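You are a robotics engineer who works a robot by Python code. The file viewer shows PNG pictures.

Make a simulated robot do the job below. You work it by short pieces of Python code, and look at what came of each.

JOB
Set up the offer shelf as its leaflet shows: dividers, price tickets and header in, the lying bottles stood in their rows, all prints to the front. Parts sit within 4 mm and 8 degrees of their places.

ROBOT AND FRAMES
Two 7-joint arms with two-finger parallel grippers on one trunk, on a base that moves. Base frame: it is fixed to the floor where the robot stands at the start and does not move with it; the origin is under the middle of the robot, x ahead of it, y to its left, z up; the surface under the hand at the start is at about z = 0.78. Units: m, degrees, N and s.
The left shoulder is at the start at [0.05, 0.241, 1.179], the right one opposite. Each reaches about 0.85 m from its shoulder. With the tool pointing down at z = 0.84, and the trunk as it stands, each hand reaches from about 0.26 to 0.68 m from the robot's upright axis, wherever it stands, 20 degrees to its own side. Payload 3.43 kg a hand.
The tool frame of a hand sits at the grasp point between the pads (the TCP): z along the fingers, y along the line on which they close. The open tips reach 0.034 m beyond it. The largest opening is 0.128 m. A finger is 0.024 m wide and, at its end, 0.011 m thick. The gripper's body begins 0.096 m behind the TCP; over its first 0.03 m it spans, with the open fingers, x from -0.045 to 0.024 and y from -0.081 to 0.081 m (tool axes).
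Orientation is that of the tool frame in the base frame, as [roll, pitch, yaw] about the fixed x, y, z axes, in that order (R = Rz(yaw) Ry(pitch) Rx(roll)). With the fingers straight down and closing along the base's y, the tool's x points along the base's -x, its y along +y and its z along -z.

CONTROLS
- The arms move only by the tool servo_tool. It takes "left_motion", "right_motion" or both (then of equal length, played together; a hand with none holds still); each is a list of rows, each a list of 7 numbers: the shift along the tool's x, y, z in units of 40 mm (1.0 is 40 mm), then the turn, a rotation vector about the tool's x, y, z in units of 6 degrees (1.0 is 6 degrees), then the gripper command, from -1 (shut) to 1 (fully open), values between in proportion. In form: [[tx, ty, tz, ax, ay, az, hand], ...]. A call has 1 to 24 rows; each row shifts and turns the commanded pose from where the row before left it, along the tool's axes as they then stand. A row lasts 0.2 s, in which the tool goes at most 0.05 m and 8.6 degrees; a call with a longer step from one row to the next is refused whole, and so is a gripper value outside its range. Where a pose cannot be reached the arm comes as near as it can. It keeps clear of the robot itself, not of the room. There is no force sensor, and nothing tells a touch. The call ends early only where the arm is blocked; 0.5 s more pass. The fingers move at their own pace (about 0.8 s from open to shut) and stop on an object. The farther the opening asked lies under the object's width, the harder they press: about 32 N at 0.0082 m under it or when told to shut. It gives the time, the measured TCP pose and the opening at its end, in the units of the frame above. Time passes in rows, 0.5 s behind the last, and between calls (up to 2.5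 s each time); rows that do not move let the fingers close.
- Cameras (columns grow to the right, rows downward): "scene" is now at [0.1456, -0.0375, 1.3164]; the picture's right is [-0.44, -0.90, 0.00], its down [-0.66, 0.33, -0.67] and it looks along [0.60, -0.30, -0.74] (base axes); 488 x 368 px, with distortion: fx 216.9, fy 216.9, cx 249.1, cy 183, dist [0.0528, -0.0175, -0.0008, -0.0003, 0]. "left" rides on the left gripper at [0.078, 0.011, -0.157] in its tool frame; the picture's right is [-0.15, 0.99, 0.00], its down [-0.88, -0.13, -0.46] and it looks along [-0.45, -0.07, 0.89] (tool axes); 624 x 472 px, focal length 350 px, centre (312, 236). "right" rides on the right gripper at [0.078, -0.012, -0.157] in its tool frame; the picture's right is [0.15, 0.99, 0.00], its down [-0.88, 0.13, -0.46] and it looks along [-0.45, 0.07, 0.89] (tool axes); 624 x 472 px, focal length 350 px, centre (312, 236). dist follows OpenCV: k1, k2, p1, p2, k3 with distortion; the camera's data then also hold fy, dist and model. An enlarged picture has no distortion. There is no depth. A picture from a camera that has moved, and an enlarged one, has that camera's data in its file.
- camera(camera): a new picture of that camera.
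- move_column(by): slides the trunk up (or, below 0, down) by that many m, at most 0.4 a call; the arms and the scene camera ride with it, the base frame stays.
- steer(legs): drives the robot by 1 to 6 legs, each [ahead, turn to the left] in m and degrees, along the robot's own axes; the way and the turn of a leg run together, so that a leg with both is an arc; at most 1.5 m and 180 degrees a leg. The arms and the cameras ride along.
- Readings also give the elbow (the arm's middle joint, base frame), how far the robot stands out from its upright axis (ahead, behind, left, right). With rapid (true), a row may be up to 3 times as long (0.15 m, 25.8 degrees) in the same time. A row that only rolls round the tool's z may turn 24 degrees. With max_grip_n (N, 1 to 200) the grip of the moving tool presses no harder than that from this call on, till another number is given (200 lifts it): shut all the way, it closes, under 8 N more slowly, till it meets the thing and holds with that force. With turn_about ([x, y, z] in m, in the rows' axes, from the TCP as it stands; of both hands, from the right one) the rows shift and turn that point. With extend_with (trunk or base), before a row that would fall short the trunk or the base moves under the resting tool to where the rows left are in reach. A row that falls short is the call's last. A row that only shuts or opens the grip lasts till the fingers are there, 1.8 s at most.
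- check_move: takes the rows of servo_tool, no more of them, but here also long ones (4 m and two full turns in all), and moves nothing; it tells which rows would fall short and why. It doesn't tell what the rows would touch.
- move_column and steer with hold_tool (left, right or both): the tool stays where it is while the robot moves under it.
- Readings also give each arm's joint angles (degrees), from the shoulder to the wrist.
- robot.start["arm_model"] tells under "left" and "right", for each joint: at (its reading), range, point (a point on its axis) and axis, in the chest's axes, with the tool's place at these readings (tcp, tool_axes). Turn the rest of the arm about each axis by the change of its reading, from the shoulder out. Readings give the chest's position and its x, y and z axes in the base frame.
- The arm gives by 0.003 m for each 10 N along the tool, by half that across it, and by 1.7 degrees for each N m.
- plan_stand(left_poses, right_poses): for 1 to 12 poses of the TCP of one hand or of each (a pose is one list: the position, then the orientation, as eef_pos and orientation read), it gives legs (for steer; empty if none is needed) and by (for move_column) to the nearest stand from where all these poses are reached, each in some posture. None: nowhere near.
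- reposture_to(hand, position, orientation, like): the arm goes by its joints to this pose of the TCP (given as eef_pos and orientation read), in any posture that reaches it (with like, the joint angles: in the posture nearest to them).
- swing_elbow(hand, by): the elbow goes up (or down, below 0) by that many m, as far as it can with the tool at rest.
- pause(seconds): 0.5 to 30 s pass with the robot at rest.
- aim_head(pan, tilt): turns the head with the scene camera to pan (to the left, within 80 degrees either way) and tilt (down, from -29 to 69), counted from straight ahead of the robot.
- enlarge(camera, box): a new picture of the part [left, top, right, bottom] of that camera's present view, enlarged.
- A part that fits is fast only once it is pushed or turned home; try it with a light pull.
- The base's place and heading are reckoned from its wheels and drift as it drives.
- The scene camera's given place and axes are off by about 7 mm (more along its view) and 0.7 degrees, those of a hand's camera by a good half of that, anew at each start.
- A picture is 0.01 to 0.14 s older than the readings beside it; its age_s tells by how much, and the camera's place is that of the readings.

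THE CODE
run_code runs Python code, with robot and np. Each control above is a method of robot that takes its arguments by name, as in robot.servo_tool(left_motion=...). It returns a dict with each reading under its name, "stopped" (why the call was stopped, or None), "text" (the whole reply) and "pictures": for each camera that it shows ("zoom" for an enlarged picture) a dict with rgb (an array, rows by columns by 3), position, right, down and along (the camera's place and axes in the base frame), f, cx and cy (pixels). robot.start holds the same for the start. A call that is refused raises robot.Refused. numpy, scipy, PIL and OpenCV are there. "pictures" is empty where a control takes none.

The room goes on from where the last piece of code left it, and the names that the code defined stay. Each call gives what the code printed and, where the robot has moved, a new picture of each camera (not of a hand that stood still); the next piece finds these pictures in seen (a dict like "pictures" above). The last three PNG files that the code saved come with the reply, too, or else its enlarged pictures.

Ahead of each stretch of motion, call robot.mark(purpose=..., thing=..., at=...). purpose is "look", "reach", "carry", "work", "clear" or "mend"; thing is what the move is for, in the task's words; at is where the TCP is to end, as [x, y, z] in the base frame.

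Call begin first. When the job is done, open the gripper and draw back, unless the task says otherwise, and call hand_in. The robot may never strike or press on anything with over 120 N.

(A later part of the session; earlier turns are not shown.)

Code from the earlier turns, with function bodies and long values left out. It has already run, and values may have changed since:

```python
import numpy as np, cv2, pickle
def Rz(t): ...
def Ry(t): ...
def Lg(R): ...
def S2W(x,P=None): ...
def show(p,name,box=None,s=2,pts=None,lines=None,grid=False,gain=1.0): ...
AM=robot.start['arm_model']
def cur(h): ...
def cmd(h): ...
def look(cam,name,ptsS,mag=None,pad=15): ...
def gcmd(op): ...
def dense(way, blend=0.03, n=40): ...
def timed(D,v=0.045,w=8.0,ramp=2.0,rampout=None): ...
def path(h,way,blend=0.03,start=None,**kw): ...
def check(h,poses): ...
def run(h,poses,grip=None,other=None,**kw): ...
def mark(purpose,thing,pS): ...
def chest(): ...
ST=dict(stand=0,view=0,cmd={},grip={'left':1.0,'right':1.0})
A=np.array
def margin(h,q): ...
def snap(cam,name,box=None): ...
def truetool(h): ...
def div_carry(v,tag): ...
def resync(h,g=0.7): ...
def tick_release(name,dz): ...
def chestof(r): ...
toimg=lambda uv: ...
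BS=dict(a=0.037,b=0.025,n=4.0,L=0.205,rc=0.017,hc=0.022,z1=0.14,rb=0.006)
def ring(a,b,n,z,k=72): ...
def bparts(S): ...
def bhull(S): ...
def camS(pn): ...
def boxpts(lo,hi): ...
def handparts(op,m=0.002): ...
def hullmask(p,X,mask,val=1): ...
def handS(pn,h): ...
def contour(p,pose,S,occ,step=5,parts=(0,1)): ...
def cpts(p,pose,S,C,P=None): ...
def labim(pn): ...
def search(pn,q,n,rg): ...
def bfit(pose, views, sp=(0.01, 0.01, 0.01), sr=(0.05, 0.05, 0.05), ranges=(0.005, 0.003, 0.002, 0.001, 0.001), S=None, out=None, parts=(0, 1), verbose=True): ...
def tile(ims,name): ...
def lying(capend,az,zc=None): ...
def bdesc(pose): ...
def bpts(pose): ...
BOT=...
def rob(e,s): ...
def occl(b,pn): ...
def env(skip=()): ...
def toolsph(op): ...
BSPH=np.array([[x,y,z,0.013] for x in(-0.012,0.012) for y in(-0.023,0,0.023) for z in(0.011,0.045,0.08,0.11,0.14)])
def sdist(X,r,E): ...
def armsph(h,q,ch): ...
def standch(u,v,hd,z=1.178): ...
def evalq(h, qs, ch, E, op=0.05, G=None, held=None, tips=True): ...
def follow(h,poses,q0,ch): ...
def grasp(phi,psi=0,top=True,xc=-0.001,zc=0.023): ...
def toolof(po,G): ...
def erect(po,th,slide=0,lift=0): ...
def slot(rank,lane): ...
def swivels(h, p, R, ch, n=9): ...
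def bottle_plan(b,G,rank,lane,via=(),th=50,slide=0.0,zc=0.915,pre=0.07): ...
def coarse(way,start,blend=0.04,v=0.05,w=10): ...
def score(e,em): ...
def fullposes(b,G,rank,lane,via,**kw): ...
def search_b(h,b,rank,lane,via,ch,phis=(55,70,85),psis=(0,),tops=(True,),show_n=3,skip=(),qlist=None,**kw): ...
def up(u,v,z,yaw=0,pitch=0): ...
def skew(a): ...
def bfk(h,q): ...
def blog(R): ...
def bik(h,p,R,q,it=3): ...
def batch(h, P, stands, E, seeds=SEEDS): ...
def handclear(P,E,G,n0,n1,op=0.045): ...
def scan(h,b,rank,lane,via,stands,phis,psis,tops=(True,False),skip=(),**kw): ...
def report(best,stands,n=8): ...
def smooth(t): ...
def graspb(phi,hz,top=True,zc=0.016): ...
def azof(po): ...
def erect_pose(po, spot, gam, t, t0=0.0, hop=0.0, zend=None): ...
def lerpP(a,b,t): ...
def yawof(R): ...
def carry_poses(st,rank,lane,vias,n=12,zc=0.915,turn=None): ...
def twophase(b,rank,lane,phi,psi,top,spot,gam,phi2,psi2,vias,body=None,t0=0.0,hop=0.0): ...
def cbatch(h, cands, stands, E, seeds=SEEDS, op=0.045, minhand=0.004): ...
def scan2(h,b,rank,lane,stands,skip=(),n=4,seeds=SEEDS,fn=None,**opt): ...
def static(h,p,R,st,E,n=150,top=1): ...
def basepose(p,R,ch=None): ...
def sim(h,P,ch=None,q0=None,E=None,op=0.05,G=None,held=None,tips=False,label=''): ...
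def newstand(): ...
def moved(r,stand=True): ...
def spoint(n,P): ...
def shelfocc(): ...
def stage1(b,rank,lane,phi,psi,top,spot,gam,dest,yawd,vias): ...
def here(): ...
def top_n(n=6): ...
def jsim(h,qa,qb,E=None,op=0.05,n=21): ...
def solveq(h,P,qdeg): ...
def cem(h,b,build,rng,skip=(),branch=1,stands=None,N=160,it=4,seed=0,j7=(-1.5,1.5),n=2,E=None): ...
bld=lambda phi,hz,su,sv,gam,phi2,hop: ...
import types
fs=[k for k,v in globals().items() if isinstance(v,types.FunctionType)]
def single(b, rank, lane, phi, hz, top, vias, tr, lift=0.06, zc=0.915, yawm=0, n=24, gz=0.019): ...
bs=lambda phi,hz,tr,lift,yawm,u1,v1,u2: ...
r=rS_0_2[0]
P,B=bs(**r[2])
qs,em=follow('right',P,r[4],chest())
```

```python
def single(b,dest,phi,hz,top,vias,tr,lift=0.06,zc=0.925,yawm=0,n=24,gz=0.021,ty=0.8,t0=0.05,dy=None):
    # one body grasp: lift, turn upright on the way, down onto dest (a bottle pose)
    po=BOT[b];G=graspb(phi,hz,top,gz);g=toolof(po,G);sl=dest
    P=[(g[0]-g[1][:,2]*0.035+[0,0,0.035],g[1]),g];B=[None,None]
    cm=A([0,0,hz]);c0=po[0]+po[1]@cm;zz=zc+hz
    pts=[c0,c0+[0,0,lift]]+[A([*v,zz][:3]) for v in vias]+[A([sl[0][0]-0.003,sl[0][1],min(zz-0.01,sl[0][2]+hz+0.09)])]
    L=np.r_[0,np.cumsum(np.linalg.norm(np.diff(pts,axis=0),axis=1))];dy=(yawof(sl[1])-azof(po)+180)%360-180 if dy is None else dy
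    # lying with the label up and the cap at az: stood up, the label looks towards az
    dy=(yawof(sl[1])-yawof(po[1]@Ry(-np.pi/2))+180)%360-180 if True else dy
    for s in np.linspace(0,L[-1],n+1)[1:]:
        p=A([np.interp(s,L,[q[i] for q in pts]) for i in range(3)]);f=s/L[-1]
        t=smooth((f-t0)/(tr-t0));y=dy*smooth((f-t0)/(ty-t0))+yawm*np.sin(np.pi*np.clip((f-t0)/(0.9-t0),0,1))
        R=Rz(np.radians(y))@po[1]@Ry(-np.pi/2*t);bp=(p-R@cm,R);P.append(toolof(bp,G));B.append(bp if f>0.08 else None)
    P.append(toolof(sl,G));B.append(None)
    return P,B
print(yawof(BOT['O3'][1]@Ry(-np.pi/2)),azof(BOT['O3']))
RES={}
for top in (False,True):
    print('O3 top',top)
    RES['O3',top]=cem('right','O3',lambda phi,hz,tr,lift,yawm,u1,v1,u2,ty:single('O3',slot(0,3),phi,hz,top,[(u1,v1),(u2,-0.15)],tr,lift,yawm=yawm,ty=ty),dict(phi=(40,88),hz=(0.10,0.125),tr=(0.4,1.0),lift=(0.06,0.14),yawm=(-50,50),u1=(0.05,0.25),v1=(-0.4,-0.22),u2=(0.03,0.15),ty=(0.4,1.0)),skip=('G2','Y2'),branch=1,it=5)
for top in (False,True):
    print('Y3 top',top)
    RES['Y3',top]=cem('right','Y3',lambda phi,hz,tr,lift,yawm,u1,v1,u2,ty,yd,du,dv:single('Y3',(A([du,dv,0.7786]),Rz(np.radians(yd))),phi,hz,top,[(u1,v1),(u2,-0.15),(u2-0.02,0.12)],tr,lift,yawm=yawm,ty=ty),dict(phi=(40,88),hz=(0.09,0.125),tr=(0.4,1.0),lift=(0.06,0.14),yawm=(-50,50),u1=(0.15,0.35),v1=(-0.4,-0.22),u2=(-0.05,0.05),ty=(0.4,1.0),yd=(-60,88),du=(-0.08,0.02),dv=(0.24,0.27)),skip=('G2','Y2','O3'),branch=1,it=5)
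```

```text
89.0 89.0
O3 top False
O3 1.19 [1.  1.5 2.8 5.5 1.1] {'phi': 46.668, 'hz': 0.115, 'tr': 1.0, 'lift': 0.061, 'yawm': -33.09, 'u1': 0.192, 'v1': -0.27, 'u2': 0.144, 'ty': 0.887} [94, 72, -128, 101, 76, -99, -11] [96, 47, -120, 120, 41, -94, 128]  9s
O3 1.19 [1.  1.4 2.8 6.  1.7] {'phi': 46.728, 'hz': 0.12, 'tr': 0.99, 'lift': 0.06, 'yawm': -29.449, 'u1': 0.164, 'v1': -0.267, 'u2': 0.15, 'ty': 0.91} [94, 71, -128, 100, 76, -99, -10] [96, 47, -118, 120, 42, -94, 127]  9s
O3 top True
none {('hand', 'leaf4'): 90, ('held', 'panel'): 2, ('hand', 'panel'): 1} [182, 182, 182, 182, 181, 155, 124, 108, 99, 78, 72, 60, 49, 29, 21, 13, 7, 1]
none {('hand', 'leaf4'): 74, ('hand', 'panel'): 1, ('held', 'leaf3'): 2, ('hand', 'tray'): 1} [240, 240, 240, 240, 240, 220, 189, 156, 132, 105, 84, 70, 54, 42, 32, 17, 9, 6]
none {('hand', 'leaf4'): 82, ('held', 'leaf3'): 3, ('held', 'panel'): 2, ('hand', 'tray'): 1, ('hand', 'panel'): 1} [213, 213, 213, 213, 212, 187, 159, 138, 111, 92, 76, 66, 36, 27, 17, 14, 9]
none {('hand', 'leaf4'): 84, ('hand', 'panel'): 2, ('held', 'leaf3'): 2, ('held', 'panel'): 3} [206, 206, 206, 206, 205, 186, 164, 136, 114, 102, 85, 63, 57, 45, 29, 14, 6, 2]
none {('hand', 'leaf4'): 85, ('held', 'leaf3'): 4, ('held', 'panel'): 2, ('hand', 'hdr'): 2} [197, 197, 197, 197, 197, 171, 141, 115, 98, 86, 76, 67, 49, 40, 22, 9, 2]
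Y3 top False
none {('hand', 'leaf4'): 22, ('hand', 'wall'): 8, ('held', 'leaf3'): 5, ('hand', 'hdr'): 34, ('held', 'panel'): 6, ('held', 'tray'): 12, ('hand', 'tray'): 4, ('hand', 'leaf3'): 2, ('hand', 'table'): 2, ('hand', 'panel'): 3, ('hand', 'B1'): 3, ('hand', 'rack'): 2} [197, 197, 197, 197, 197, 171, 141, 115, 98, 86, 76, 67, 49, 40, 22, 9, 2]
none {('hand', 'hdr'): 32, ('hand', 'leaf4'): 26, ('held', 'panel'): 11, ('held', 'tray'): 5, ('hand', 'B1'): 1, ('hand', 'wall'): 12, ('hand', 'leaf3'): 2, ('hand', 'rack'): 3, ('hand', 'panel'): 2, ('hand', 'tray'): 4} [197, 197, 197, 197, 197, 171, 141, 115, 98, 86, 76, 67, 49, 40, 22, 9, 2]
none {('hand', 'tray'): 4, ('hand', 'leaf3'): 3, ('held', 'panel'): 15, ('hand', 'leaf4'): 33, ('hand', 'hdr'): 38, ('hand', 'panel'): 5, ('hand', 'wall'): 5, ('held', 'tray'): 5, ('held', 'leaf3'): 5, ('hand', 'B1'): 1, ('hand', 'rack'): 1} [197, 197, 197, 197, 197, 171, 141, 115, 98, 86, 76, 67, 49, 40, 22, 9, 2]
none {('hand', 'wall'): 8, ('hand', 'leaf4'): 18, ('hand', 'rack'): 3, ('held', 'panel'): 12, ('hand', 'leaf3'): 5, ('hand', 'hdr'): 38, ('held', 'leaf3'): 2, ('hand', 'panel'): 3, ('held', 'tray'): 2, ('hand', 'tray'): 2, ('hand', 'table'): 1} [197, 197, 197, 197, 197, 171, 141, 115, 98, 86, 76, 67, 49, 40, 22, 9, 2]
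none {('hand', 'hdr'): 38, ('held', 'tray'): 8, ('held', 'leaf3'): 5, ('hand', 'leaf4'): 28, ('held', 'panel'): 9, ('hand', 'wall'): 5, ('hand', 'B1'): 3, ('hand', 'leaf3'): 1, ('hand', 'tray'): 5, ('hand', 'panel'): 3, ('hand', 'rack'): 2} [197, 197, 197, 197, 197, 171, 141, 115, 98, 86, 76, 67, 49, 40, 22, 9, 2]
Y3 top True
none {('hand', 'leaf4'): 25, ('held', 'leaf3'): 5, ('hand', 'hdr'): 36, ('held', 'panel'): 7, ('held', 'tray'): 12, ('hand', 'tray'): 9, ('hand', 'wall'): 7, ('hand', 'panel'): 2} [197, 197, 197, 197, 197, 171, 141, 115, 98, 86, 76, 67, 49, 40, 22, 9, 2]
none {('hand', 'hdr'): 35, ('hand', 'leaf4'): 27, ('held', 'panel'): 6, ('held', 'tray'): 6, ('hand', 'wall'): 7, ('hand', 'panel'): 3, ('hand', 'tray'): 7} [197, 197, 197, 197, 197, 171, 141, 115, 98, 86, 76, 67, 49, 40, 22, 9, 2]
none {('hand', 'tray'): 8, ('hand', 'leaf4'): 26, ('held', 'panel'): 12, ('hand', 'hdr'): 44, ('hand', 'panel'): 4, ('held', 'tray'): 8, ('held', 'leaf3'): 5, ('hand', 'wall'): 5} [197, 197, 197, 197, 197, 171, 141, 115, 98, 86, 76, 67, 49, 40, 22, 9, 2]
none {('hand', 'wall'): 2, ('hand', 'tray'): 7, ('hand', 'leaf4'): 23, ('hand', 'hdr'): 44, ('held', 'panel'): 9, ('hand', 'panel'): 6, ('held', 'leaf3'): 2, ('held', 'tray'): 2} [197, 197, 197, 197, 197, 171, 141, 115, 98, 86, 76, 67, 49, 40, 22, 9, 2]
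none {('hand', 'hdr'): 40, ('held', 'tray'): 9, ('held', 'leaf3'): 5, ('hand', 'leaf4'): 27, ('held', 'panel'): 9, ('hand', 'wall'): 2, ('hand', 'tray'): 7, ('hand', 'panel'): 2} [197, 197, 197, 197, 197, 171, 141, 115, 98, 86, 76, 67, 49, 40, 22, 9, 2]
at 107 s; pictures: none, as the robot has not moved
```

```python
def singlecap(b,dest,phi,psi,top,spot,gam,vias,t0=0.0,ty=0.8,yawm=0,zc=0.92,n=18,dy=None):
    po=BOT[b];G=grasp(phi,psi,top);g=toolof(po,G)
    P=[(g[0]-g[1][:,2]*0.035+[0,0,0.035],g[1]),g];B=[None,None]
    for t in np.linspace(0,1,10)[1:]:
        bp=erect_pose(po,spot,gam,t,t0,0);P.append(toolof(bp,G));B.append(bp if (spot is not None and t>0.3) else None)
    pts=[bp[0],A([*bp[0][:2],0.87])]+[A([*v,zc][:3]) for v in vias]+[A([dest[0][0]-0.003,dest[0][1],min(zc-0.01,dest[0][2]+0.09)])]
    L=np.r_[0,np.cumsum(np.linalg.norm(np.diff(pts,axis=0),axis=1))];y0=yawof(bp[1]);dy=(yawof(dest[1])-y0+180)%360-180 if dy is None else dy
    for s in np.linspace(0,L[-1],n+1)[1:]:
        f=s/L[-1];c=(A([np.interp(s,L,[q[i] for q in pts]) for i in range(3)]),Rz(np.radians(y0+dy*smooth(f/ty)+yawm*np.sin(np.pi*min(1,f/0.9)))));P.append(toolof(c,G));B.append(c)
    P.append(toolof(dest,G));B.append(None)
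    return P,B
def cemq(*a,**k):
    import io,contextlib
    f=io.StringIO()
    with contextlib.redirect_stdout(f): r=cem(*a,**k)
    L=f.getvalue().splitlines();L2=[l for l in L if not l.startswith('none')];print('\n'.join(L2) if L2 else L[-1][:260]);return r
for top in (False,True):
    print('Y2->slot top',top)
    RES['Y2s',top]=cemq('right','Y2',lambda phi,psi,su,sv,gam,yawm,u1,v1,u2,ty:singlecap('Y2',slot(0,0),phi,psi,top,(su,sv),gam,[(u1,v1),(u2-0.0,-0.12),(u2,0.1)],ty=ty,yawm=yawm),dict(phi=(30,88),psi=(-30,30),su=(0.2,0.28),sv=(-0.56,-0.26),gam=(-90,30),yawm=(-50,50),u1=(0.08,0.25),v1=(-0.35,-0.22),u2=(0.0,0.1),ty=(0.3,1.0)),skip=('G2',),branch=1,it=5)
    print('Y3->slot top',top)
    RES['Y3s',top]=cemq('right','Y3',lambda phi,psi,su,sv,gam,yawm,u1,v1,u2,ty:singlecap('Y3',slot(0,0),phi,psi,top,(su,sv),gam,[(u1,v1),(u2+0.03,-0.24),(u2,0.1)],ty=ty,yawm=yawm,t0=0.2),dict(phi=(50,88),psi=(10,35),su=(0.41,0.45),sv=(-0.45,-0.25),gam=(0,120),yawm=(-50,50),u1=(0.2,0.35),v1=(-0.4,-0.24),u2=(0.0,0.1),ty=(0.3,1.0)),skip=('G2',),branch=1,it=5)
    print('Y3->stage top',top)
    RES['Y3t',top]=cemq('right','Y3',lambda phi,psi,su,sv,gam,yawm,u1,v1,u2,ty,du,yd:singlecap('Y3',(A([du,0.25,0.7786]),Rz(np.radians(yd))),phi,psi,top,(su,sv),gam,[(u1,v1),(u2+0.08,-0.24),(u2,0.12)],ty=ty,yawm=yawm,t0=0.2),dict(phi=(50,88),psi=(10,35),su=(0.41,0.45),sv=(-0.45,-0.25),gam=(0,120),yawm=(-50,50),u1=(0.2,0.35),v1=(-0.4,-0.24),u2=(-0.03,0.08),ty=(0.3,1.0),du=(-0.1,0.03),yd=(-30,130)),skip=('G2','Y2','O3'),branch=1,it=5)
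```

```text
Y2->slot top False
Y2 0.78 [0.6 0.7 1.9 2.3 1.7] {'phi': 59.921, 'psi': 12.795, 'su': 0.245, 'sv': -0.293, 'gam': -68.497, 'yawm': -47.504, 'u1': 0.167, 'v1': -0.247, 'u2': 0.022, 'ty': 0.555} [63, 59, -73, 63, 70, -109, -45] [108, 1, -135, 78, 59, -74, 123]  10s
Y2 0.78 [0.6 0.7 2.  2.  1.7] {'phi': 56.523, 'psi': 13.158, 'su': 0.24, 'sv': -0.303, 'gam': -74.527, 'yawm': -45.642, 'u1': 0.121, 'v1': -0.242, 'u2': 0.043, 'ty': 0.3} [64, 57, -74, 60, 68, -111, -45] [107, 5, -130, 78, 59, -75, 118]  10s
Y3->slot top False
Y3 0.53 [0.4 0.6 2.3 0.7 1.4] {'phi': 76.004, 'psi': 31.331, 'su': 0.41, 'sv': -0.325, 'gam': 104.378, 'yawm': 50.0, 'u1': 0.35, 'v1': -0.319, 'u2': 0.1, 'ty': 0.919} [15, 87, -41, 54, 120, -35, 84] [96, 18, -127, 94, 15, -81, 124]  8s
Y3 0.5 [0.4 0.6 2.4 1.  1.6] {'phi': 76.017, 'psi': 34.81, 'su': 0.415, 'sv': -0.325, 'gam': 99.305, 'yawm': 47.72, 'u1': 0.337, 'v1': -0.269, 'u2': 0.099, 'ty': 1.0} [10, 90, -44, 59, 128, -26, 81] [98, 19, -130, 97, 12, -77, 126]  8s
Y3->stage top False
Y3 0.53 [0.4 0.5 5.  0.6 0.5] {'phi': 74.538, 'psi': 31.802, 'su': 0.442, 'sv': -0.25, 'gam': 80.158, 'yawm': -14.715, 'u1': 0.237, 'v1': -0.348, 'u2': 0.045, 'ty': 0.514, 'du': 0.009, 'yd': 82.049} [25, 87, -54, 53, 128, -34, 78] [82, 21, -115, 57, 25, 31, 62]  6s
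Y3 0.52 [0.5 0.6 4.6 0.9 0.4] {'phi': 75.005, 'psi': 34.533, 'su': 0.433, 'sv': -0.25, 'gam': 86.891, 'yawm': -13.088, 'u1': 0.249, 'v1': -0.294, 'u2': 0.028, 'ty': 0.638, 'du': 0.03, 'yd': 78.17} [13, 90, -46, 58, 131, -28, 78] [82, 20, -116, 53, 27, 34, 62]  6s
Y2->slot top True
none {('hand', 'panel'): 43, ('held', 'O3'): 17, ('hand', 'G3'): 14, ('held', 'hstand'): 7, ('hand', 'leaf4'): 8} [229, 223, 223, 218, 217, 215, 214, 200, 187, 152, 90, 83, 83, 76, 59, 38, 25, 21, 4, 4, 4]
Y3->slot top True
Y3 0.63 [0.6 0.5 2.5 1.6 1.7] {'phi': 84.696, 'psi': 33.989, 'su': 0.415, 'sv': -0.289, 'gam': 84.051, 'yawm': 50.0, 'u1': 0.343, 'v1': -0.316, 'u2': 0.1, 'ty': 0.916} [48, 89, -77, 65, 92, -30, -65] [70, 27, -99, 93, -16, -82, -74]  8s
Y3 0.63 [0.5 0.6 2.5 1.6 1.7] {'phi': 84.004, 'psi': 34.387, 'su': 0.417, 'sv': -0.282, 'gam': 82.345, 'yawm': 49.896, 'u1': 0.333, 'v1': -0.31, 'u2': 0.1, 'ty': 0.981} [48, 90, -77, 65, 94, -29, -67] [70, 28, -98, 94, -16, -81, -75]  8s
Y3->stage top True
Y3 0.53 [0.5 0.7 4.2 0.7 0.4] {'phi': 82.562, 'psi': 26.953, 'su': 0.449, 'sv': -0.375, 'gam': 86.409, 'yawm': -15.337, 'u1': 0.205, 'v1': -0.361, 'u2': 0.039, 'ty': 0.726, 'du': 0.003, 'yd': 80.827} [56, 85, -79, 53, 105, -42, -81] [70, 25, -98, 63, -154, -24, 49]  5s
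Y3 0.48 [0.4 0.4 4.8 0.8 0.6] {'phi': 83.301, 'psi': 27.86, 'su': 0.444, 'sv': -0.404, 'gam': 51.336, 'yawm': 10.841, 'u1': 0.2, 'v1': -0.297, 'u2': -0.017, 'ty': 0.65, 'du': 0.007, 'yd': 91.096} [72, 85, -99, 56, 105, -39, -79] [78, 14, -122, 42, 39, 50, -126]  5s
at 107 s; pictures: none, as the robot has not moved
```

```python
h='right'
bs=lambda phi,hz,tr,lift,yawm,u1,v1,u2,ty=0.8:single('G2',slot(0,1),phi,hz,False,[(u1,v1),(u2,0.0)],tr,lift,yawm=yawm,ty=ty)
pG2=dict(phi=62,hz=0.106,tr=1.0,lift=0.065,yawm=-30,u1=0.155,v1=-0.30,u2=0.125)
P,B=bs(**pG2);G=graspb(62,0.106,False,0.021)
pc,Rh=cmd(h);p0=cur(h)[0]
pre=(P[1][0]-P[1][1][:,2]*0.075,P[1][1])
way=[(A([0.204,-0.012,1.225]),Rh),lerpP((A([0.21,-0.17,1.215]),Rh),(A([0.21,-0.17,1.215]),pre[1]),0.15),lerpP((A([0.235,-0.45,1.03]),Rh),(A([0.235,-0.45,1.03]),pre[1]),0.8),pre]
T1=path(h,way,blend=[0.02,0.08,0.06],start=(A([0.204,-0.0055,1.166]),Rh))
E=env();q1=sim(h,T1,op=0.06,E=env(['hdr']),label='reach');print(len(T1),pre[0])
q2=sim(h,[pre,P[1]],q0=q1,op=0.1,E=env(['G2']),tips=True,label='in')
q3=sim(h,P[1:],q0=q2,op=0.072,E=env(['G2']),G=G,held=(3,len(P)-2),label='carry')
print(check(h,T1))
```

```text
reach n 18 err 0.0001 q [95, 72, -128, 32, 121, -102, 3] {'arm': (0.1023, ('upper', 'leaf4', 17)), 'hand': (0.0565, ('finger', 'G2', 17)), 'self': (0.3173, 1), 'jm': (4.1458, (6, 12)), 'ext': (0.0136, 17)}
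18 [ 0.2543 -0.5117  0.9387]
in n 2 err 0.0001 q [90, 78, -129, 47, 123, -90, 8] {'arm': (0.0957, ('upper', 'leaf4', 1)), 'hand': (0.0087, ('tip', 'Y2', 1)), 'self': (0.423, 1), 'jm': (12.8035, (6, 0)), 'ext': (0.0136, 0)}
carry n 26 err 0.0000 q [92, 9, -128, 82, 46, -92, 134] {'arm': (0.0888, ('upper', 'leaf4', 7)), 'hand': (0.0298, ('finger', 'panel', 14)), 'self': (0.1521, 19), 'jm': (10.51, (6, 19)), 'ext': (0.0352, 0), 'held': (0.0108, ('panel', 15))}
every row is in reach
at 107 s; pictures: scene
```

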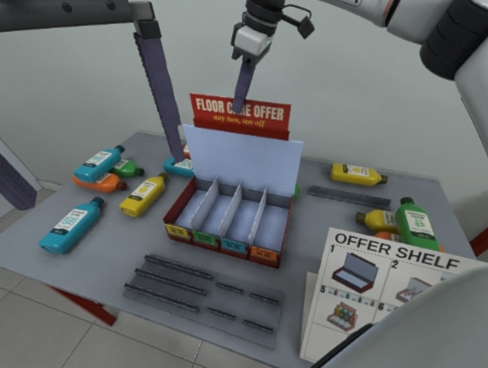

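```python
BS0=np.array([[x,y,z,0.013] for x in(-0.012,0.012) for y in(-0.023,0,0.023) for z in(0.011,0.045,0.08,0.11,0.14)]+[[0,y,0.158,0.017] for y in(-0.012,0.012)]+[[0,0,0.183,0.019]])
def infl(m):
    global BSPH; BSPH=BS0+[0,0,0,m]
infl(0.010)
rr=cemq('right','G2',bs,dict(phi=(50,75),hz=(0.10,0.115),tr=(0.6,1.0),lift=(0.06,0.12),yawm=(-70,30),u1=(0.05,0.2),v1=(-0.38,-0.2),u2=(0.02,0.15)),branch=1,it=7,N=250,n=4,j7=(0.2,))
infl(0)
```

```text
G2 0.83 [1.  2.2 2.7 2.  0.7] {'phi': 66.252, 'hz': 0.107, 'tr': 0.995, 'lift': 0.062, 'yawm': -12.354, 'u1': 0.142, 'v1': -0.2, 'u2': 0.15} [109, 85, -128, 55, 109, -99, 15] [90, 7, -128, 81, 43, -95, 135]  19s
G2 0.83 [1.  2.2 2.6 2.  0.7] {'phi': 66.399, 'hz': 0.108, 'tr': 1.0, 'lift': 0.06, 'yawm': -11.873, 'u1': 0.13, 'v1': -0.203, 'u2': 0.15} [109, 85, -128, 55, 108, -99, 15] [90, 7, -128, 81, 43, -95, 135]  19s
G2 0.83 [1.  2.2 2.8 2.  0.7] {'phi': 66.463, 'hz': 0.108, 'tr': 1.0, 'lift': 0.071, 'yawm': -17.21, 'u1': 0.143, 'v1': -0.204, 'u2': 0.146} [109, 85, -128, 55, 108, -99, 15] [91, 7, -129, 81, 43, -95, 135]  19s
G2 0.83 [1.  2.2 2.7 2.1 0.7] {'phi': 66.923, 'hz': 0.109, 'tr': 1.0, 'lift': 0.07, 'yawm': -7.712, 'u1': 0.144, 'v1': -0.206, 'u2': 0.15} [110, 85, -128, 55, 108, -99, 15] [90, 8, -127, 81, 41, -96, 135]  19s
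at 107 s; pictures: none, as the robot has not moved
```

```python
def prof(h,P,G,E,q0,op=0.072,ch=None,step=1):
    ch=ch or chest();qs,em=follow(h,P,q0,ch);TS,TN=toolsph(op)
    for i in range(0,len(P),step):
        x,R=P[i];d=sdist(TS[:,:3]@R.T+x,TS[:,3],E);a,b=np.unravel_index(d.argmin(),d.shape);s='hand %3.0f %-6s %-6s'%(d[a,b]*1000,TN[a],E[0][b])
        if G is not None:
            Rb=R@G[1].T;xb=x-Rb@G[0];d=sdist(BS0[:,:3]@Rb.T+xb,BS0[:,3],E);a,b=np.unravel_index(d.argmin(),d.shape);s+=' held %3.0f %-6s tilt %2.0f'%(d[a,b]*1000,E[0][b],np.degrees(np.arccos(Rb[2,2].clip(-1,1))))
        S,N,_,_,Pj=armsph(h,qs[i],ch);d=sdist(S[:,:3],S[:,3],E)
        print(i,x.round(3),s,'arm %3.0f'%(d.min()*1000),'jm %2.0f'%margin(h,qs[i]).min(),np.degrees(qs[i]).round(0).astype(int).tolist())
    print('err',em);return qs[-1]
def nolift(f):
    def g(**k):
        P,B=f(**k);B=list(B);B[2:6]=[None]*4;return P,B
    return g
infl(0.010)
rr=cemq('right','G2',nolift(bs),dict(phi=(50,75),hz=(0.10,0.115),tr=(0.6,1.0),lift=(0.06,0.12),yawm=(-70,30),u1=(0.05,0.2),v1=(-0.38,-0.2),u2=(0.02,0.15)),branch=1,it=7,N=250,n=3,j7=(0.2,))
infl(0)
P,B=bs(**rr[0][2]);G=graspb(rr[0][2]['phi'],rr[0][2]['hz'],False,0.021);prof(h,P,G,env(['G2']),rr[0][4])
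```

```text
G2 0.83 [1.  2.2 2.7 2.  0.7] {'phi': 66.252, 'hz': 0.107, 'tr': 0.995, 'lift': 0.062, 'yawm': -12.354, 'u1': 0.142, 'v1': -0.2, 'u2': 0.15} [109, 85, -128, 55, 109, -99, 15] [90, 7, -128, 81, 43, -95, 135]  18s
G2 0.83 [1.  2.2 2.6 2.  0.7] {'phi': 66.399, 'hz': 0.108, 'tr': 1.0, 'lift': 0.06, 'yawm': -11.873, 'u1': 0.13, 'v1': -0.203, 'u2': 0.15} [109, 85, -128, 55, 108, -99, 15] [90, 7, -128, 81, 43, -95, 135]  18s
G2 0.83 [1.  2.2 2.8 2.  0.7] {'phi': 66.463, 'hz': 0.108, 'tr': 1.0, 'lift': 0.071, 'yawm': -17.21, 'u1': 0.143, 'v1': -0.204, 'u2': 0.146} [109, 85, -128, 55, 108, -99, 15] [91, 7, -129, 81, 43, -95, 135]  18s
0 [ 0.233 -0.511  0.94 ] hand  76 tip    Y2     held  67 Y2     tilt 90 arm 106 jm 16 [109, 85, -128, 55, 109, -99, 15]
1 [ 0.219 -0.511  0.873] hand   9 tip    Y2     held  -0 Y2     tilt 90 arm 101 jm 14 [99, 83, -133, 55, 118, -86, 13]
2 [ 0.219 -0.511  0.9  ] hand  36 tip    Y2     held  27 Y2     tilt 90 arm 102 jm 16 [105, 86, -131, 58, 112, -92, 15]
3 [ 0.219 -0.511  0.927] hand  63 tip    Y2     held  53 O3     tilt 90 arm 102 jm 18 [110, 88, -128, 60, 107, -97, 19]
4 [ 0.215 -0.494  0.942] hand  77 tip    Y2     held  66 O3     tilt 88 arm 100 jm 16 [114, 91, -126, 66, 104, -99, 25]
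5 [ 0.208 -0.47   0.951] hand  87 tip    Y2     held  71 O3     tilt 86 arm  97 jm 16 [116, 93, -123, 73, 102, -99, 33]
6 [ 0.202 -0.445  0.961] hand  96 tip    Y2     held  76 O3     tilt 83 arm  94 jm 17 [117, 94, -121, 81, 100, -98, 41]
7 [ 0.195 -0.42   0.971] hand 106 tip    Y2     held  80 O3     tilt 80 arm  91 jm 17 [119, 96, -120, 88, 98, -98, 49]
8 [ 0.188 -0.395  0.98 ] hand 115 tip    O3     held  81 leaf1  tilt 75 arm  90 jm 19 [119, 96, -118, 96, 95, -96, 58]
9 [ 0.181 -0.37   0.99 ] hand 119 body   panel  held  80 leaf1  tilt 71 arm  92 jm 20 [120, 95, -117, 103, 92, -95, 66]
10 [ 0.174 -0.345  0.999] hand  98 body   panel  held  79 leaf1  tilt 65 arm  97 jm 21 [120, 94, -117, 109, 89, -94, 74]
11 [ 0.166 -0.32   1.008] hand  82 body   panel  held  78 leaf3  tilt 60 arm 104 jm 22 [121, 91, -116, 115, 85, -93, 83]
12 [ 0.159 -0.295  1.017] hand  69 finger panel  held  77 leaf3  tilt 54 arm 111 jm 22 [121, 87, -117, 120, 81, -93, 91]
13 [ 0.151 -0.27   1.026] hand  52 finger panel  held  59 tray   tilt 48 arm 119 jm 21 [120, 81, -117, 123, 78, -93, 100]
14 [ 0.144 -0.245  1.034] hand  40 tip    panel  held  43 tray   tilt 42 arm 127 jm 18 [120, 75, -117, 126, 74, -94, 108]
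15 [ 0.137 -0.22   1.043] hand  30 tip    panel  held  25 panel  tilt 36 arm 132 jm 16 [119, 67, -117, 128, 71, -96, 115]
16 [ 0.13  -0.194  1.049] hand  34 tip    panel  held  15 panel  tilt 31 arm 137 jm 16 [118, 60, -117, 128, 69, -98, 122]
17 [ 0.13  -0.167  1.048] hand  34 tip    panel  held  16 panel  tilt 25 arm 140 jm 15 [115, 52, -118, 126, 65, -100, 127]
18 [ 0.129 -0.141  1.047] hand  33 tip    panel  held  13 hdr    tilt 20 arm 141 jm 14 [113, 45, -119, 124, 62, -101, 131]
19 [ 0.129 -0.114  1.046] hand  33 tip    panel  held  16 hdr    tilt 15 arm 141 jm 12 [111, 39, -120, 121, 58, -103, 133]
20 [ 0.129 -0.087  1.044] hand  34 tip    panel  held  21 hdr    tilt 11 arm 141 jm 11 [110, 33, -121, 117, 56, -104, 134]
21 [ 0.129 -0.061  1.043] hand  34 tip    panel  held  22 panel  tilt  7 arm 140 jm 11 [108, 28, -122, 113, 53, -104, 134]
22 [ 0.13  -0.035  1.042] hand  34 tip    panel  held  24 panel  tilt  4 arm 140 jm 11 [107, 23, -123, 109, 51, -104, 134]
23 [ 0.131 -0.008  1.041] hand  34 tip    panel  held  24 panel  tilt  2 arm 139 jm 12 [105, 19, -123, 103, 49, -103, 133]
24 [0.133 0.018 1.034] hand  31 tip    panel  held  21 tray   tilt  0 arm 136 jm 13 [103, 15, -123, 96, 48, -102, 131]
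25 [0.137 0.043 1.025] hand  27 tip    panel  held  12 tray   tilt  0 arm 133 jm 16 [101, 11, -123, 89, 48, -99, 130]
26 [0.14  0.043 0.935] hand  16 tip    tray   held -63 tray   tilt  0 arm  97 jm 19 [90, 7, -128, 81, 43, -95, 135]
err 2.4579565545218325e-05
at 107 s; pictures: none, as the robot has not moved
```

```python
pG2=dict(phi=65,hz=0.107,tr=0.97,lift=0.065,yawm=-18,u1=0.125,v1=-0.24,u2=0.125)
P,B=bs(**pG2);G=graspb(65,0.107,False,0.021);g=P[1]
pre=(g[0]-g[1][:,2]*0.062,g[1]);print(pre[0])
for f1,f2,z2,u2 in[(0.15,0.8,1.03,0.235),(0.1,0.6,1.03,0.22),(0.3,0.7,1.02,0.22),(0.3,0.75,1.0,0.21)]:
    RR=lambda t:lerpP((p0,Rh),(p0,pre[1]),t)[1]
    way=[(A([0.204,-0.012,1.222]),Rh),(A([0.205,-0.175,1.205]),RR(f1)),(A([u2,-0.44,z2]),RR(f2)),pre]
    T1=path(h,way,blend=[0.02,0.07,0.06],start=(A([0.204,-0.0055,1.166]),Rh))
    q1=sim(h,T1[3:],op=0.06,E=env(),label='reach',tips=True)
    q2=sim(h,[pre,P[1]],q0=q1,op=0.1,E=env(['G2']),tips=True,label='in')
    q3=sim(h,P[1:-1],q0=q2,op=0.072,E=env(['G2']),G=G,held=(3,len(P)-3),label='carry')
for i,(p,R) in enumerate(T1[:9]): print(i,p.round(3))
```

```text
[ 0.2453 -0.5116  0.9291]
reach n 15 err 0.0000 q [102, 79, -129, 45, 116, -97, 9] {'arm': (0.1063, ('upper', 'leaf4', 14)), 'hand': (0.015, ('tip', 'G2', 14)), 'self': (0.3206, 0), 'jm': (5.8554, (6, 9)), 'ext': (0.0325, 14)}
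in n 2 err 0.0000 q [96, 81, -131, 53, 119, -88, 11] {'arm': (0.0993, ('upper', 'leaf4', 1)), 'hand': (0.0088, ('tip', 'Y2', 1)), 'self': (0.4187, 1), 'jm': (16.0853, (3, 1)), 'ext': (0.0325, 0)}
carry n 25 err 0.0000 q [101, 11, -123, 89, 49, -98, 129] {'arm': (0.0857, ('upper', 'leaf4', 7)), 'hand': (0.041, ('finger', 'Y2', 0)), 'self': (0.1242, 17), 'jm': (7.5297, (6, 19)), 'ext': (0.0471, 0), 'held': (0.0199, ('tray', 23))}
reach n 16 err 0.0000 q [102, 79, -130, 45, 116, -97, 9] {'arm': (0.1, ('upper', 'leaf4', 10)), 'hand': (0.015, ('tip', 'G2', 15)), 'self': (0.32, 0), 'jm': (7.6408, (6, 8)), 'ext': (0.0325, 15)}
in n 2 err 0.0000 q [96, 81, -132, 53, 120, -87, 11] {'arm': (0.0998, ('upper', 'leaf4', 1)), 'hand': (0.0088, ('tip', 'Y2', 1)), 'self': (0.4187, 1), 'jm': (14.8813, (3, 1)), 'ext': (0.0325, 0)}
carry n 25 err 0.0000 q [102, 11, -124, 89, 50, -98, 130] {'arm': (0.0847, ('upper', 'leaf4', 7)), 'hand': (0.041, ('finger', 'Y2', 0)), 'self': (0.1242, 17), 'jm': (8.1653, (6, 19)), 'ext': (0.0471, 0), 'held': (0.0199, ('tray', 23))}
reach n 15 err 0.0000 q [103, 78, -131, 45, 117, -97, 9] {'arm': (0.1045, ('upper', 'leaf4', 10)), 'hand': (0.015, ('tip', 'G2', 14)), 'self': (0.3227, 0), 'jm': (7.2974, (6, 8)), 'ext': (0.0325, 14)}
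in n 2 err 0.0000 q [97, 81, -133, 53, 120, -87, 11] {'arm': (0.1004, ('upper', 'leaf4', 1)), 'hand': (0.0088, ('tip', 'Y2', 1)), 'self': (0.4187, 1), 'jm': (13.6837, (3, 1)), 'ext': (0.0325, 0)}
carry n 25 err 0.0000 q [102, 11, -125, 89, 50, -98, 130] {'arm': (0.0837, ('upper', 'leaf4', 7)), 'hand': (0.041, ('finger', 'Y2', 0)), 'self': (0.1242, 17), 'jm': (8.8064, (6, 19)), 'ext': (0.0471, 0), 'held': (0.0199, ('tray', 23))}
reach n 15 err 0.0000 q [103, 78, -132, 45, 117, -97, 9] {'arm': (0.1028, ('upper', 'leaf4', 10)), 'hand': (0.015, ('tip', 'G2', 14)), 'self': (0.3226, 0), 'jm': (8.7095, (6, 8)), 'ext': (0.0325, 14)}
in n 2 err 0.0000 q [97, 81, -133, 53, 120, -87, 11] {'arm': (0.1004, ('upper', 'leaf4', 1)), 'hand': (0.0088, ('tip', 'Y2', 1)), 'self': (0.4187, 1), 'jm': (13.5431, (3, 1)), 'ext': (0.0325, 0)}
carry n 25 err 0.0000 q [102, 11, -125, 89, 50, -97, 130] {'arm': (0.0835, ('upper', 'leaf4', 7)), 'hand': (0.041, ('finger', 'Y2', 0)), 'self': (0.1242, 17), 'jm': (8.8823, (6, 19)), 'ext': (0.0471, 0), 'held': (0.0199, ('tray', 23))}
0 [ 0.204 -0.007  1.176]
1 [ 0.204 -0.011  1.208]
2 [ 0.204 -0.047  1.218]
3 [ 0.204 -0.089  1.214]
4 [ 0.205 -0.13   1.209]
5 [ 0.205 -0.171  1.197]
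6 [ 0.206 -0.208  1.178]
7 [ 0.206 -0.242  1.153]
8 [ 0.207 -0.276  1.127]
at 107 s; pictures: none, as the robot has not moved
```

```python
st=(A([0.204,-0.006,1.166]),Rh)
T1=path(h,way,blend=[0.02,0.07,0.06],start=st)
mark('clear','header',A([0.204,-0.012,1.222]))
run(h,[st,st,T1[0],T1[1]][:2],[-1,gcmd(0.02)])
mark('reach','green bottle',pre[0])
run(h,T1,[gcmd(0.02)]*3+[gcmd(0.1)]*(len(T1)-3))
snap('right','g2r');look('scene','g2s',bpts(BOT['G2']),pad=25);look('scene','hdr_done',[[0.205,-0.14,1.07],[0.205,0.14,1.165]],pad=10)
BOT['G2n']=bfit(BOT['G2'],{'g2r':handS('g2r','right'),'g2s':handS('g2s','right')+[boxpts([-0.17,-0.67,0.78],[-0.02,-0.25,1.047])]},sp=(0.002,0.005,0.005),sr=(0.05,0.01,0.02),out='a');print(bdesc(BOT['G2']),'\n',bdesc(BOT['G2n']));G2n=BOT.pop('G2n')
show('hdr_done','b',s=1.5,lines=[S2W(A([[0.2045,-0.135,1.097],[0.2045,-0.135,1.162],[0.2045,0.135,1.162],[0.2045,0.135,1.097]]))])
```

```text
right t=107.9 S [ 0.2045 -0.0059  1.1672] err mm [0.5 0.1 1.2] deg [0.1  0.38 0.03] open 0.0198 q [114.3, 38.7, -102.0, 60.2, 111.7, -85.7, -21.8] elbow [ 0.08 -0.34  1.32] chest [-0.0371, -0.4871, 1.2232]
right t=111.9 S [ 0.2445 -0.5093  0.9295] err mm [-0.8  2.2  0.4] deg [ 0.28  0.3  -0.3 ] open 0.1002 q [98.8, 79.5, -123.5, 45.6, 113.8, -98.6, 9.9] elbow [ 0.06 -0.54  1.22] chest [-0.0363, -0.486, 1.2208]
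fit n 166 med mm 0.28 d mm [-0.5 -1.9 -0.7] deg [-0.02  0.15 -0.09]
bottom [ 0.1032 -0.5098  0.8539] capend [ 0.2997 -0.5123  0.8539] az -0.7 elev -0.00 
 bottom [ 0.1025 -0.5117  0.8547] capend [ 0.2989 -0.5141  0.8542] az -0.7 elev -0.15
at 112 s; pictures: scene, right, a.png, b.png
```

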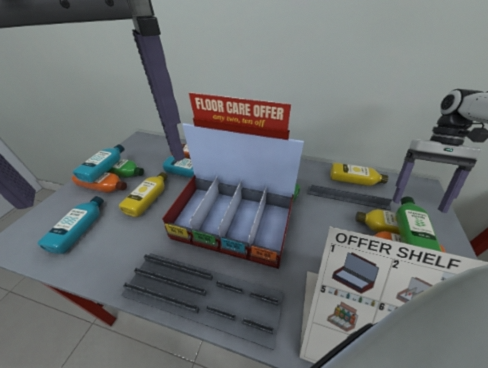

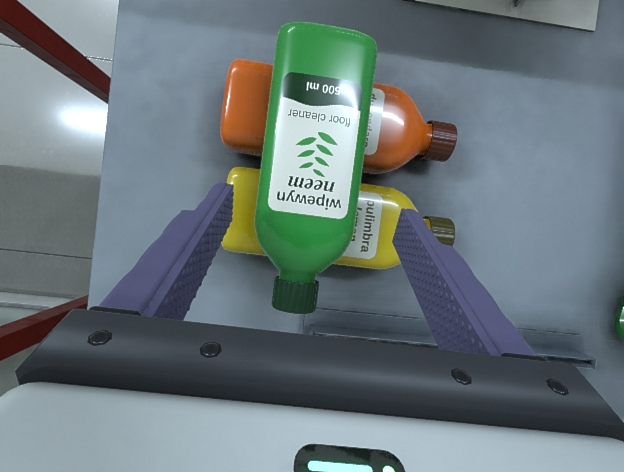

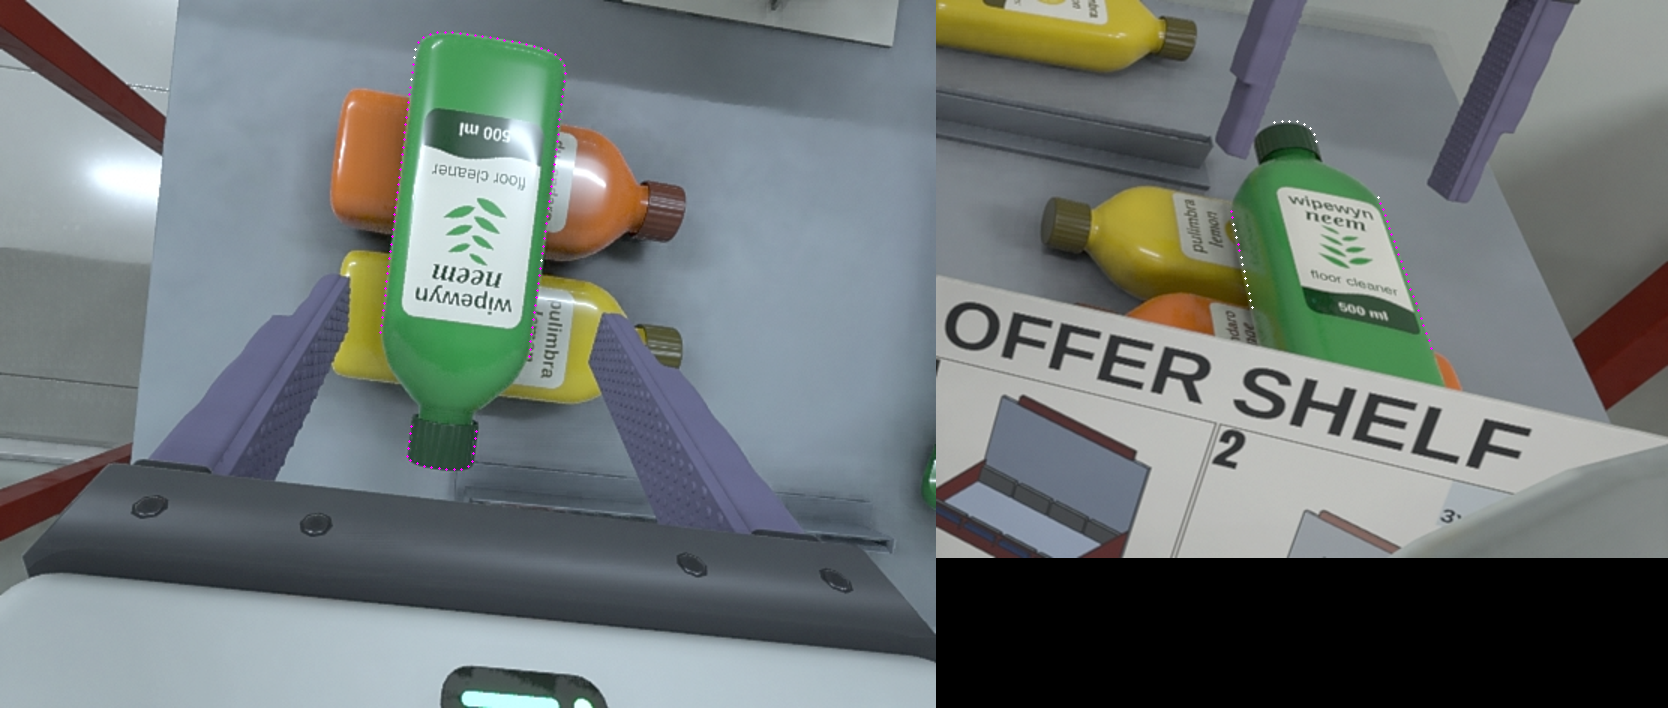

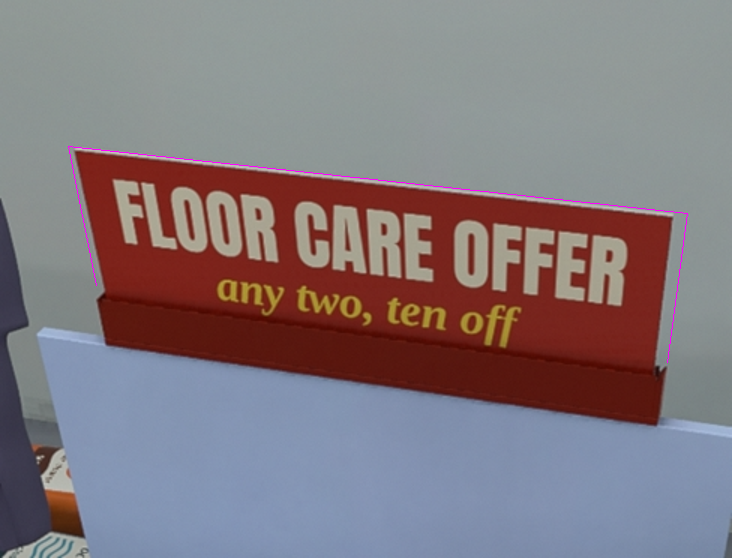

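```python
BOT['G2']=lying(G2n[0]+G2n[1][:,2]*BS['L'],azof(G2n),0.8542)
P,B=bs(**pG2);g=P[1];resync(h,0.8)
T=path(h,[g],v=0.03)
mark('reach','green bottle',g[0])
run(h,T+[g],[gcmd(0.1)]*(len(T)-1)+[gcmd(0.095),-1],max_grip_n=200)
op=ST['tool'][h][2];assert 0.064<op<0.075,op
mark('carry','green bottle',P[-1][0])
T=path(h,[P[3]],v=0.03);run(h,T,-1)
snap('right','g2r2');look('scene','g2s2',bpts(BOT['G2'])+[0,0,0.055],pad=25)
def inhand(h,G):
    x,R=truetool(h);Rb=R@G[1].T;return x-Rb@G[0],Rb
po=inhand(h,G)
f=bfit(po,{'g2r2':handS('g2r2','right'),'g2s2':handS('g2s2','right')+[boxpts([-0.17,-0.67,0.78],[-0.02,-0.25,1.047])]},sp=(0.004,0.002,0.004),sr=(0.03,0.1,0.05),out='a');print(bdesc(po),'\n',bdesc(f))
```

```text
right t=114.0 S [ 0.2182 -0.5135  0.8734] err mm [-0.2 -0.4  0.2] deg [-0.28 -0.2  -0.17] open 0.0702 q [91.9, 83.1, -124.0, 54.7, 115.7, -88.6, 12.9] elbow [ 0.05 -0.56  1.21] chest [-0.0363, -0.4861, 1.2208]
right t=115.3 S [ 0.2176 -0.5136  0.9283] err mm [-0.5 -0.1 -0.6] deg [-0.1  -0.15  0.46] open 0.0702 q [99.8, 88.4, -116.8, 59.6, 106.7, -98.7, 18.6] elbow [ 0.03 -0.58  1.22] chest [-0.0361, -0.4865, 1.2208]
fit n 132 med mm 0.21 d mm [ 0.9  0.1 -0.1] deg [-0.11  0.43 -0.15]
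bottom [ 0.102  -0.5087  0.9083] capend [ 0.2984 -0.5171  0.91  ] az -2.5 elev 0.50 
 bottom [ 0.1019 -0.5087  0.9081] capend [ 0.2982 -0.5168  0.9084] az -2.3 elev 0.07
at 115 s; pictures: scene, right, a.png
```

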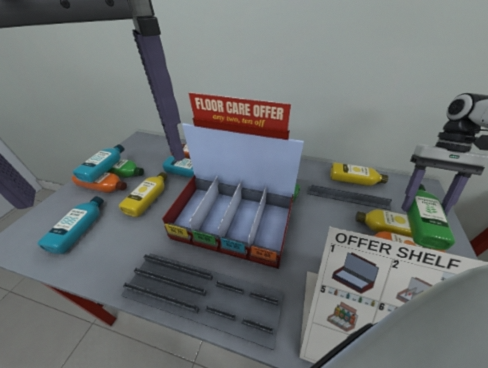

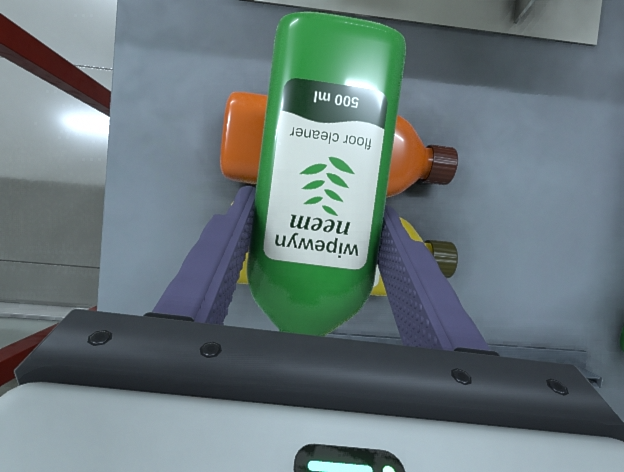

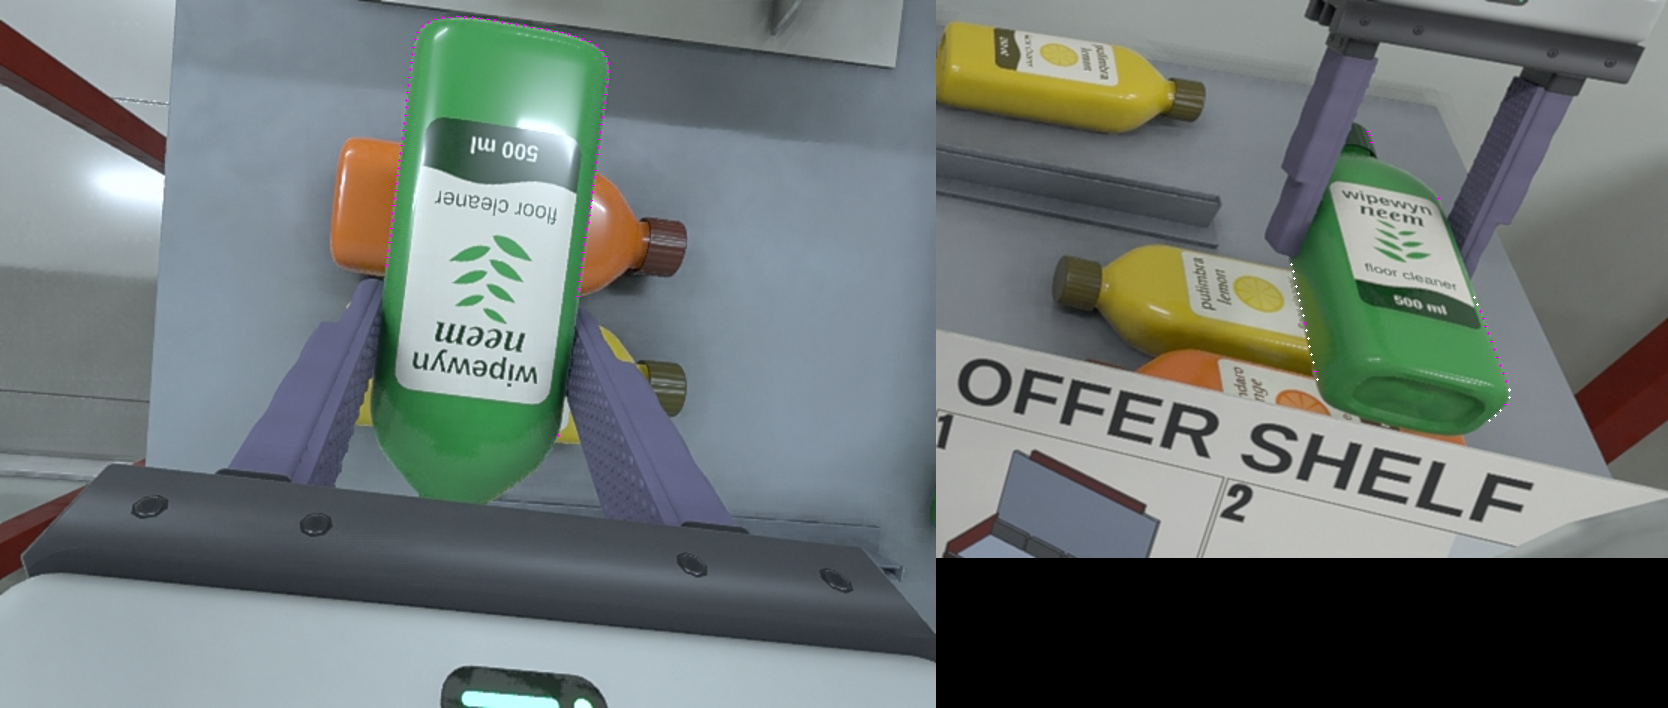

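```python
def Gfrom(h,po):
    x,R=truetool(h);return po[1].T@(x-po[0]),po[1].T@R
Gm=Gfrom(h,f);print(Gm[0]-G[0],np.degrees(Lg(Gm[1]@G[1].T)))
sl=slot(0,1);prei=(sl[0]+[0,0,0.088],sl[1])
way=P[4:-3]+[toolof((prei[0]+[-0.008,-0.01,0.008],prei[1]),Gm),toolof(prei,Gm)]
T=timed(dense([cmd(h)]+way,blend=0.01,n=6),v=0.04,w=7.5)
print(len(T));prof(h,T,Gm,env(['G2']),np.radians(ST['r'][h+'_joint angles']));print(check(h,T))
```

```text
[-0.001  -0.0002 -0.    ] [ 0.1136 -0.4346  0.1473]
19
0 [ 0.216 -0.507  0.935] hand  71 tip    Y2     held  61 O3     tilt 90 arm  99 jm 16 [101, 89, -116, 61, 106, -99, 21]
1 [ 0.208 -0.485  0.951] hand  86 tip    Y2     held  72 O3     tilt 88 arm  97 jm 15 [104, 92, -113, 70, 104, -100, 31]
2 [ 0.197 -0.452  0.965] hand 100 tip    O3     held  80 O3     tilt 84 arm  94 jm 16 [106, 96, -110, 81, 101, -99, 43]
3 [ 0.185 -0.419  0.979] hand 114 tip    O3     held  76 leaf1  tilt 79 arm  91 jm 17 [108, 98, -108, 92, 98, -98, 55]
4 [ 0.173 -0.386  0.993] hand 128 tip    O3     held  73 leaf1  tilt 73 arm  90 jm 18 [109, 98, -106, 102, 95, -97, 67]
5 [ 0.16  -0.354  1.006] hand 111 body   panel  held  67 leaf3  tilt 66 arm  95 jm 19 [110, 96, -104, 111, 90, -96, 79]
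6 [ 0.148 -0.322  1.019] hand  94 body   panel  held  62 leaf3  tilt 59 arm 101 jm 19 [110, 92, -104, 119, 86, -96, 91]
7 [ 0.137 -0.292  1.03 ] hand  77 finger panel  held  58 leaf3  tilt 52 arm 109 jm 17 [111, 86, -103, 124, 82, -98, 102]
8 [ 0.126 -0.263  1.041] hand  64 finger panel  held  56 leaf3  tilt 45 arm 117 jm 14 [111, 78, -103, 128, 78, -101, 112]
9 [ 0.117 -0.233  1.049] hand  52 tip    panel  held  44 tray   tilt 38 arm 123 jm 11 [110, 69, -104, 130, 75, -104, 120]
10 [ 0.114 -0.2    1.049] hand  48 tip    panel  held  32 panel  tilt 31 arm 126 jm  9 [108, 60, -106, 129, 70, -106, 127]
11 [ 0.112 -0.167  1.048] hand  49 tip    panel  held  31 tray   tilt 24 arm 128 jm  6 [107, 50, -108, 126, 66, -109, 132]
12 [ 0.11  -0.132  1.046] hand  50 tip    panel  held  28 tray   tilt 17 arm 128 jm  4 [105, 41, -110, 123, 61, -111, 135]
13 [ 0.108 -0.094  1.044] hand  53 tip    panel  held  27 tray   tilt 11 arm 129 jm  3 [103, 33, -112, 118, 56, -112, 135]
14 [ 0.107 -0.057  1.043] hand  55 tip    panel  held  27 tray   tilt  6 arm 129 jm  3 [102, 26, -115, 113, 52, -112, 134]
15 [ 0.106 -0.019  1.042] hand  58 tip    panel  held  27 tray   tilt  3 arm 129 jm  5 [101, 21, -116, 107, 48, -110, 132]
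16 [0.118 0.015 1.036] hand  47 tip    panel  held  23 tray   tilt  1 arm 127 jm  8 [100, 17, -117, 99, 46, -107, 129]
17 [0.134 0.036 1.028] hand  30 tip    panel  held  15 tray   tilt  0 arm 124 jm 12 [98, 14, -118, 92, 44, -103, 127]
18 [0.139 0.042 1.023] hand  25 tip    panel  held  10 tray   tilt  0 arm 121 jm 13 [98, 14, -119, 89, 44, -102, 126]
err 1.770991439974807e-06
every row is in reach
at 115 s; pictures: scene
```

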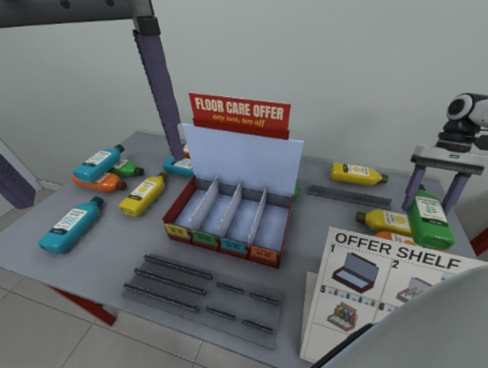

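```python
def allsph(h,q,ch,op):
    S,N,x,R,P=armsph(h,q,ch);TS,TN=toolsph(op);return np.r_[S,np.c_[TS[:,:3]@R.T+x,TS[:,3]]],N+TN
def armarm(h,P,q0=None,op=0.072,qo=None,ch=None):
    ch=ch or chest();o='left' if h=='right' else 'right';q0=np.radians(ST['r'][h+'_joint angles']) if q0 is None else q0
    So,No=allsph(o,np.radians(ST['r'][o+'_joint angles']) if qo is None else qo,ch,ST['tool'][o][2]);qs,em=follow(h,P,q0,ch);best=(9,)
    for i,q in enumerate(qs):
        S,N=allsph(h,q,ch,op);d=np.linalg.norm(S[:,None,:3]-So[None,:,:3],axis=-1)-S[:,3,None]-So[None,:,3];a,b=np.unravel_index(d.argmin(),d.shape);best=min(best,(round(float(d[a,b]),3),N[a],No[b],i))
    return best
print(cur('left'),armarm(h,T),armarm(h,T+[toolof(sl,Gm)]))
```

```text
(array([-0.1653,  0.0107,  1.2566]), array([[-0.6883, -0.7254, -0.0013],
       [-0.7254,  0.6883,  0.0012],
       [ 0.    ,  0.0017, -1.    ]])) (0.008, 'wrist', 'tip', 13) (0.008, 'wrist', 'tip', 13)
at 115 s; pictures: none, as the robot has not moved
```

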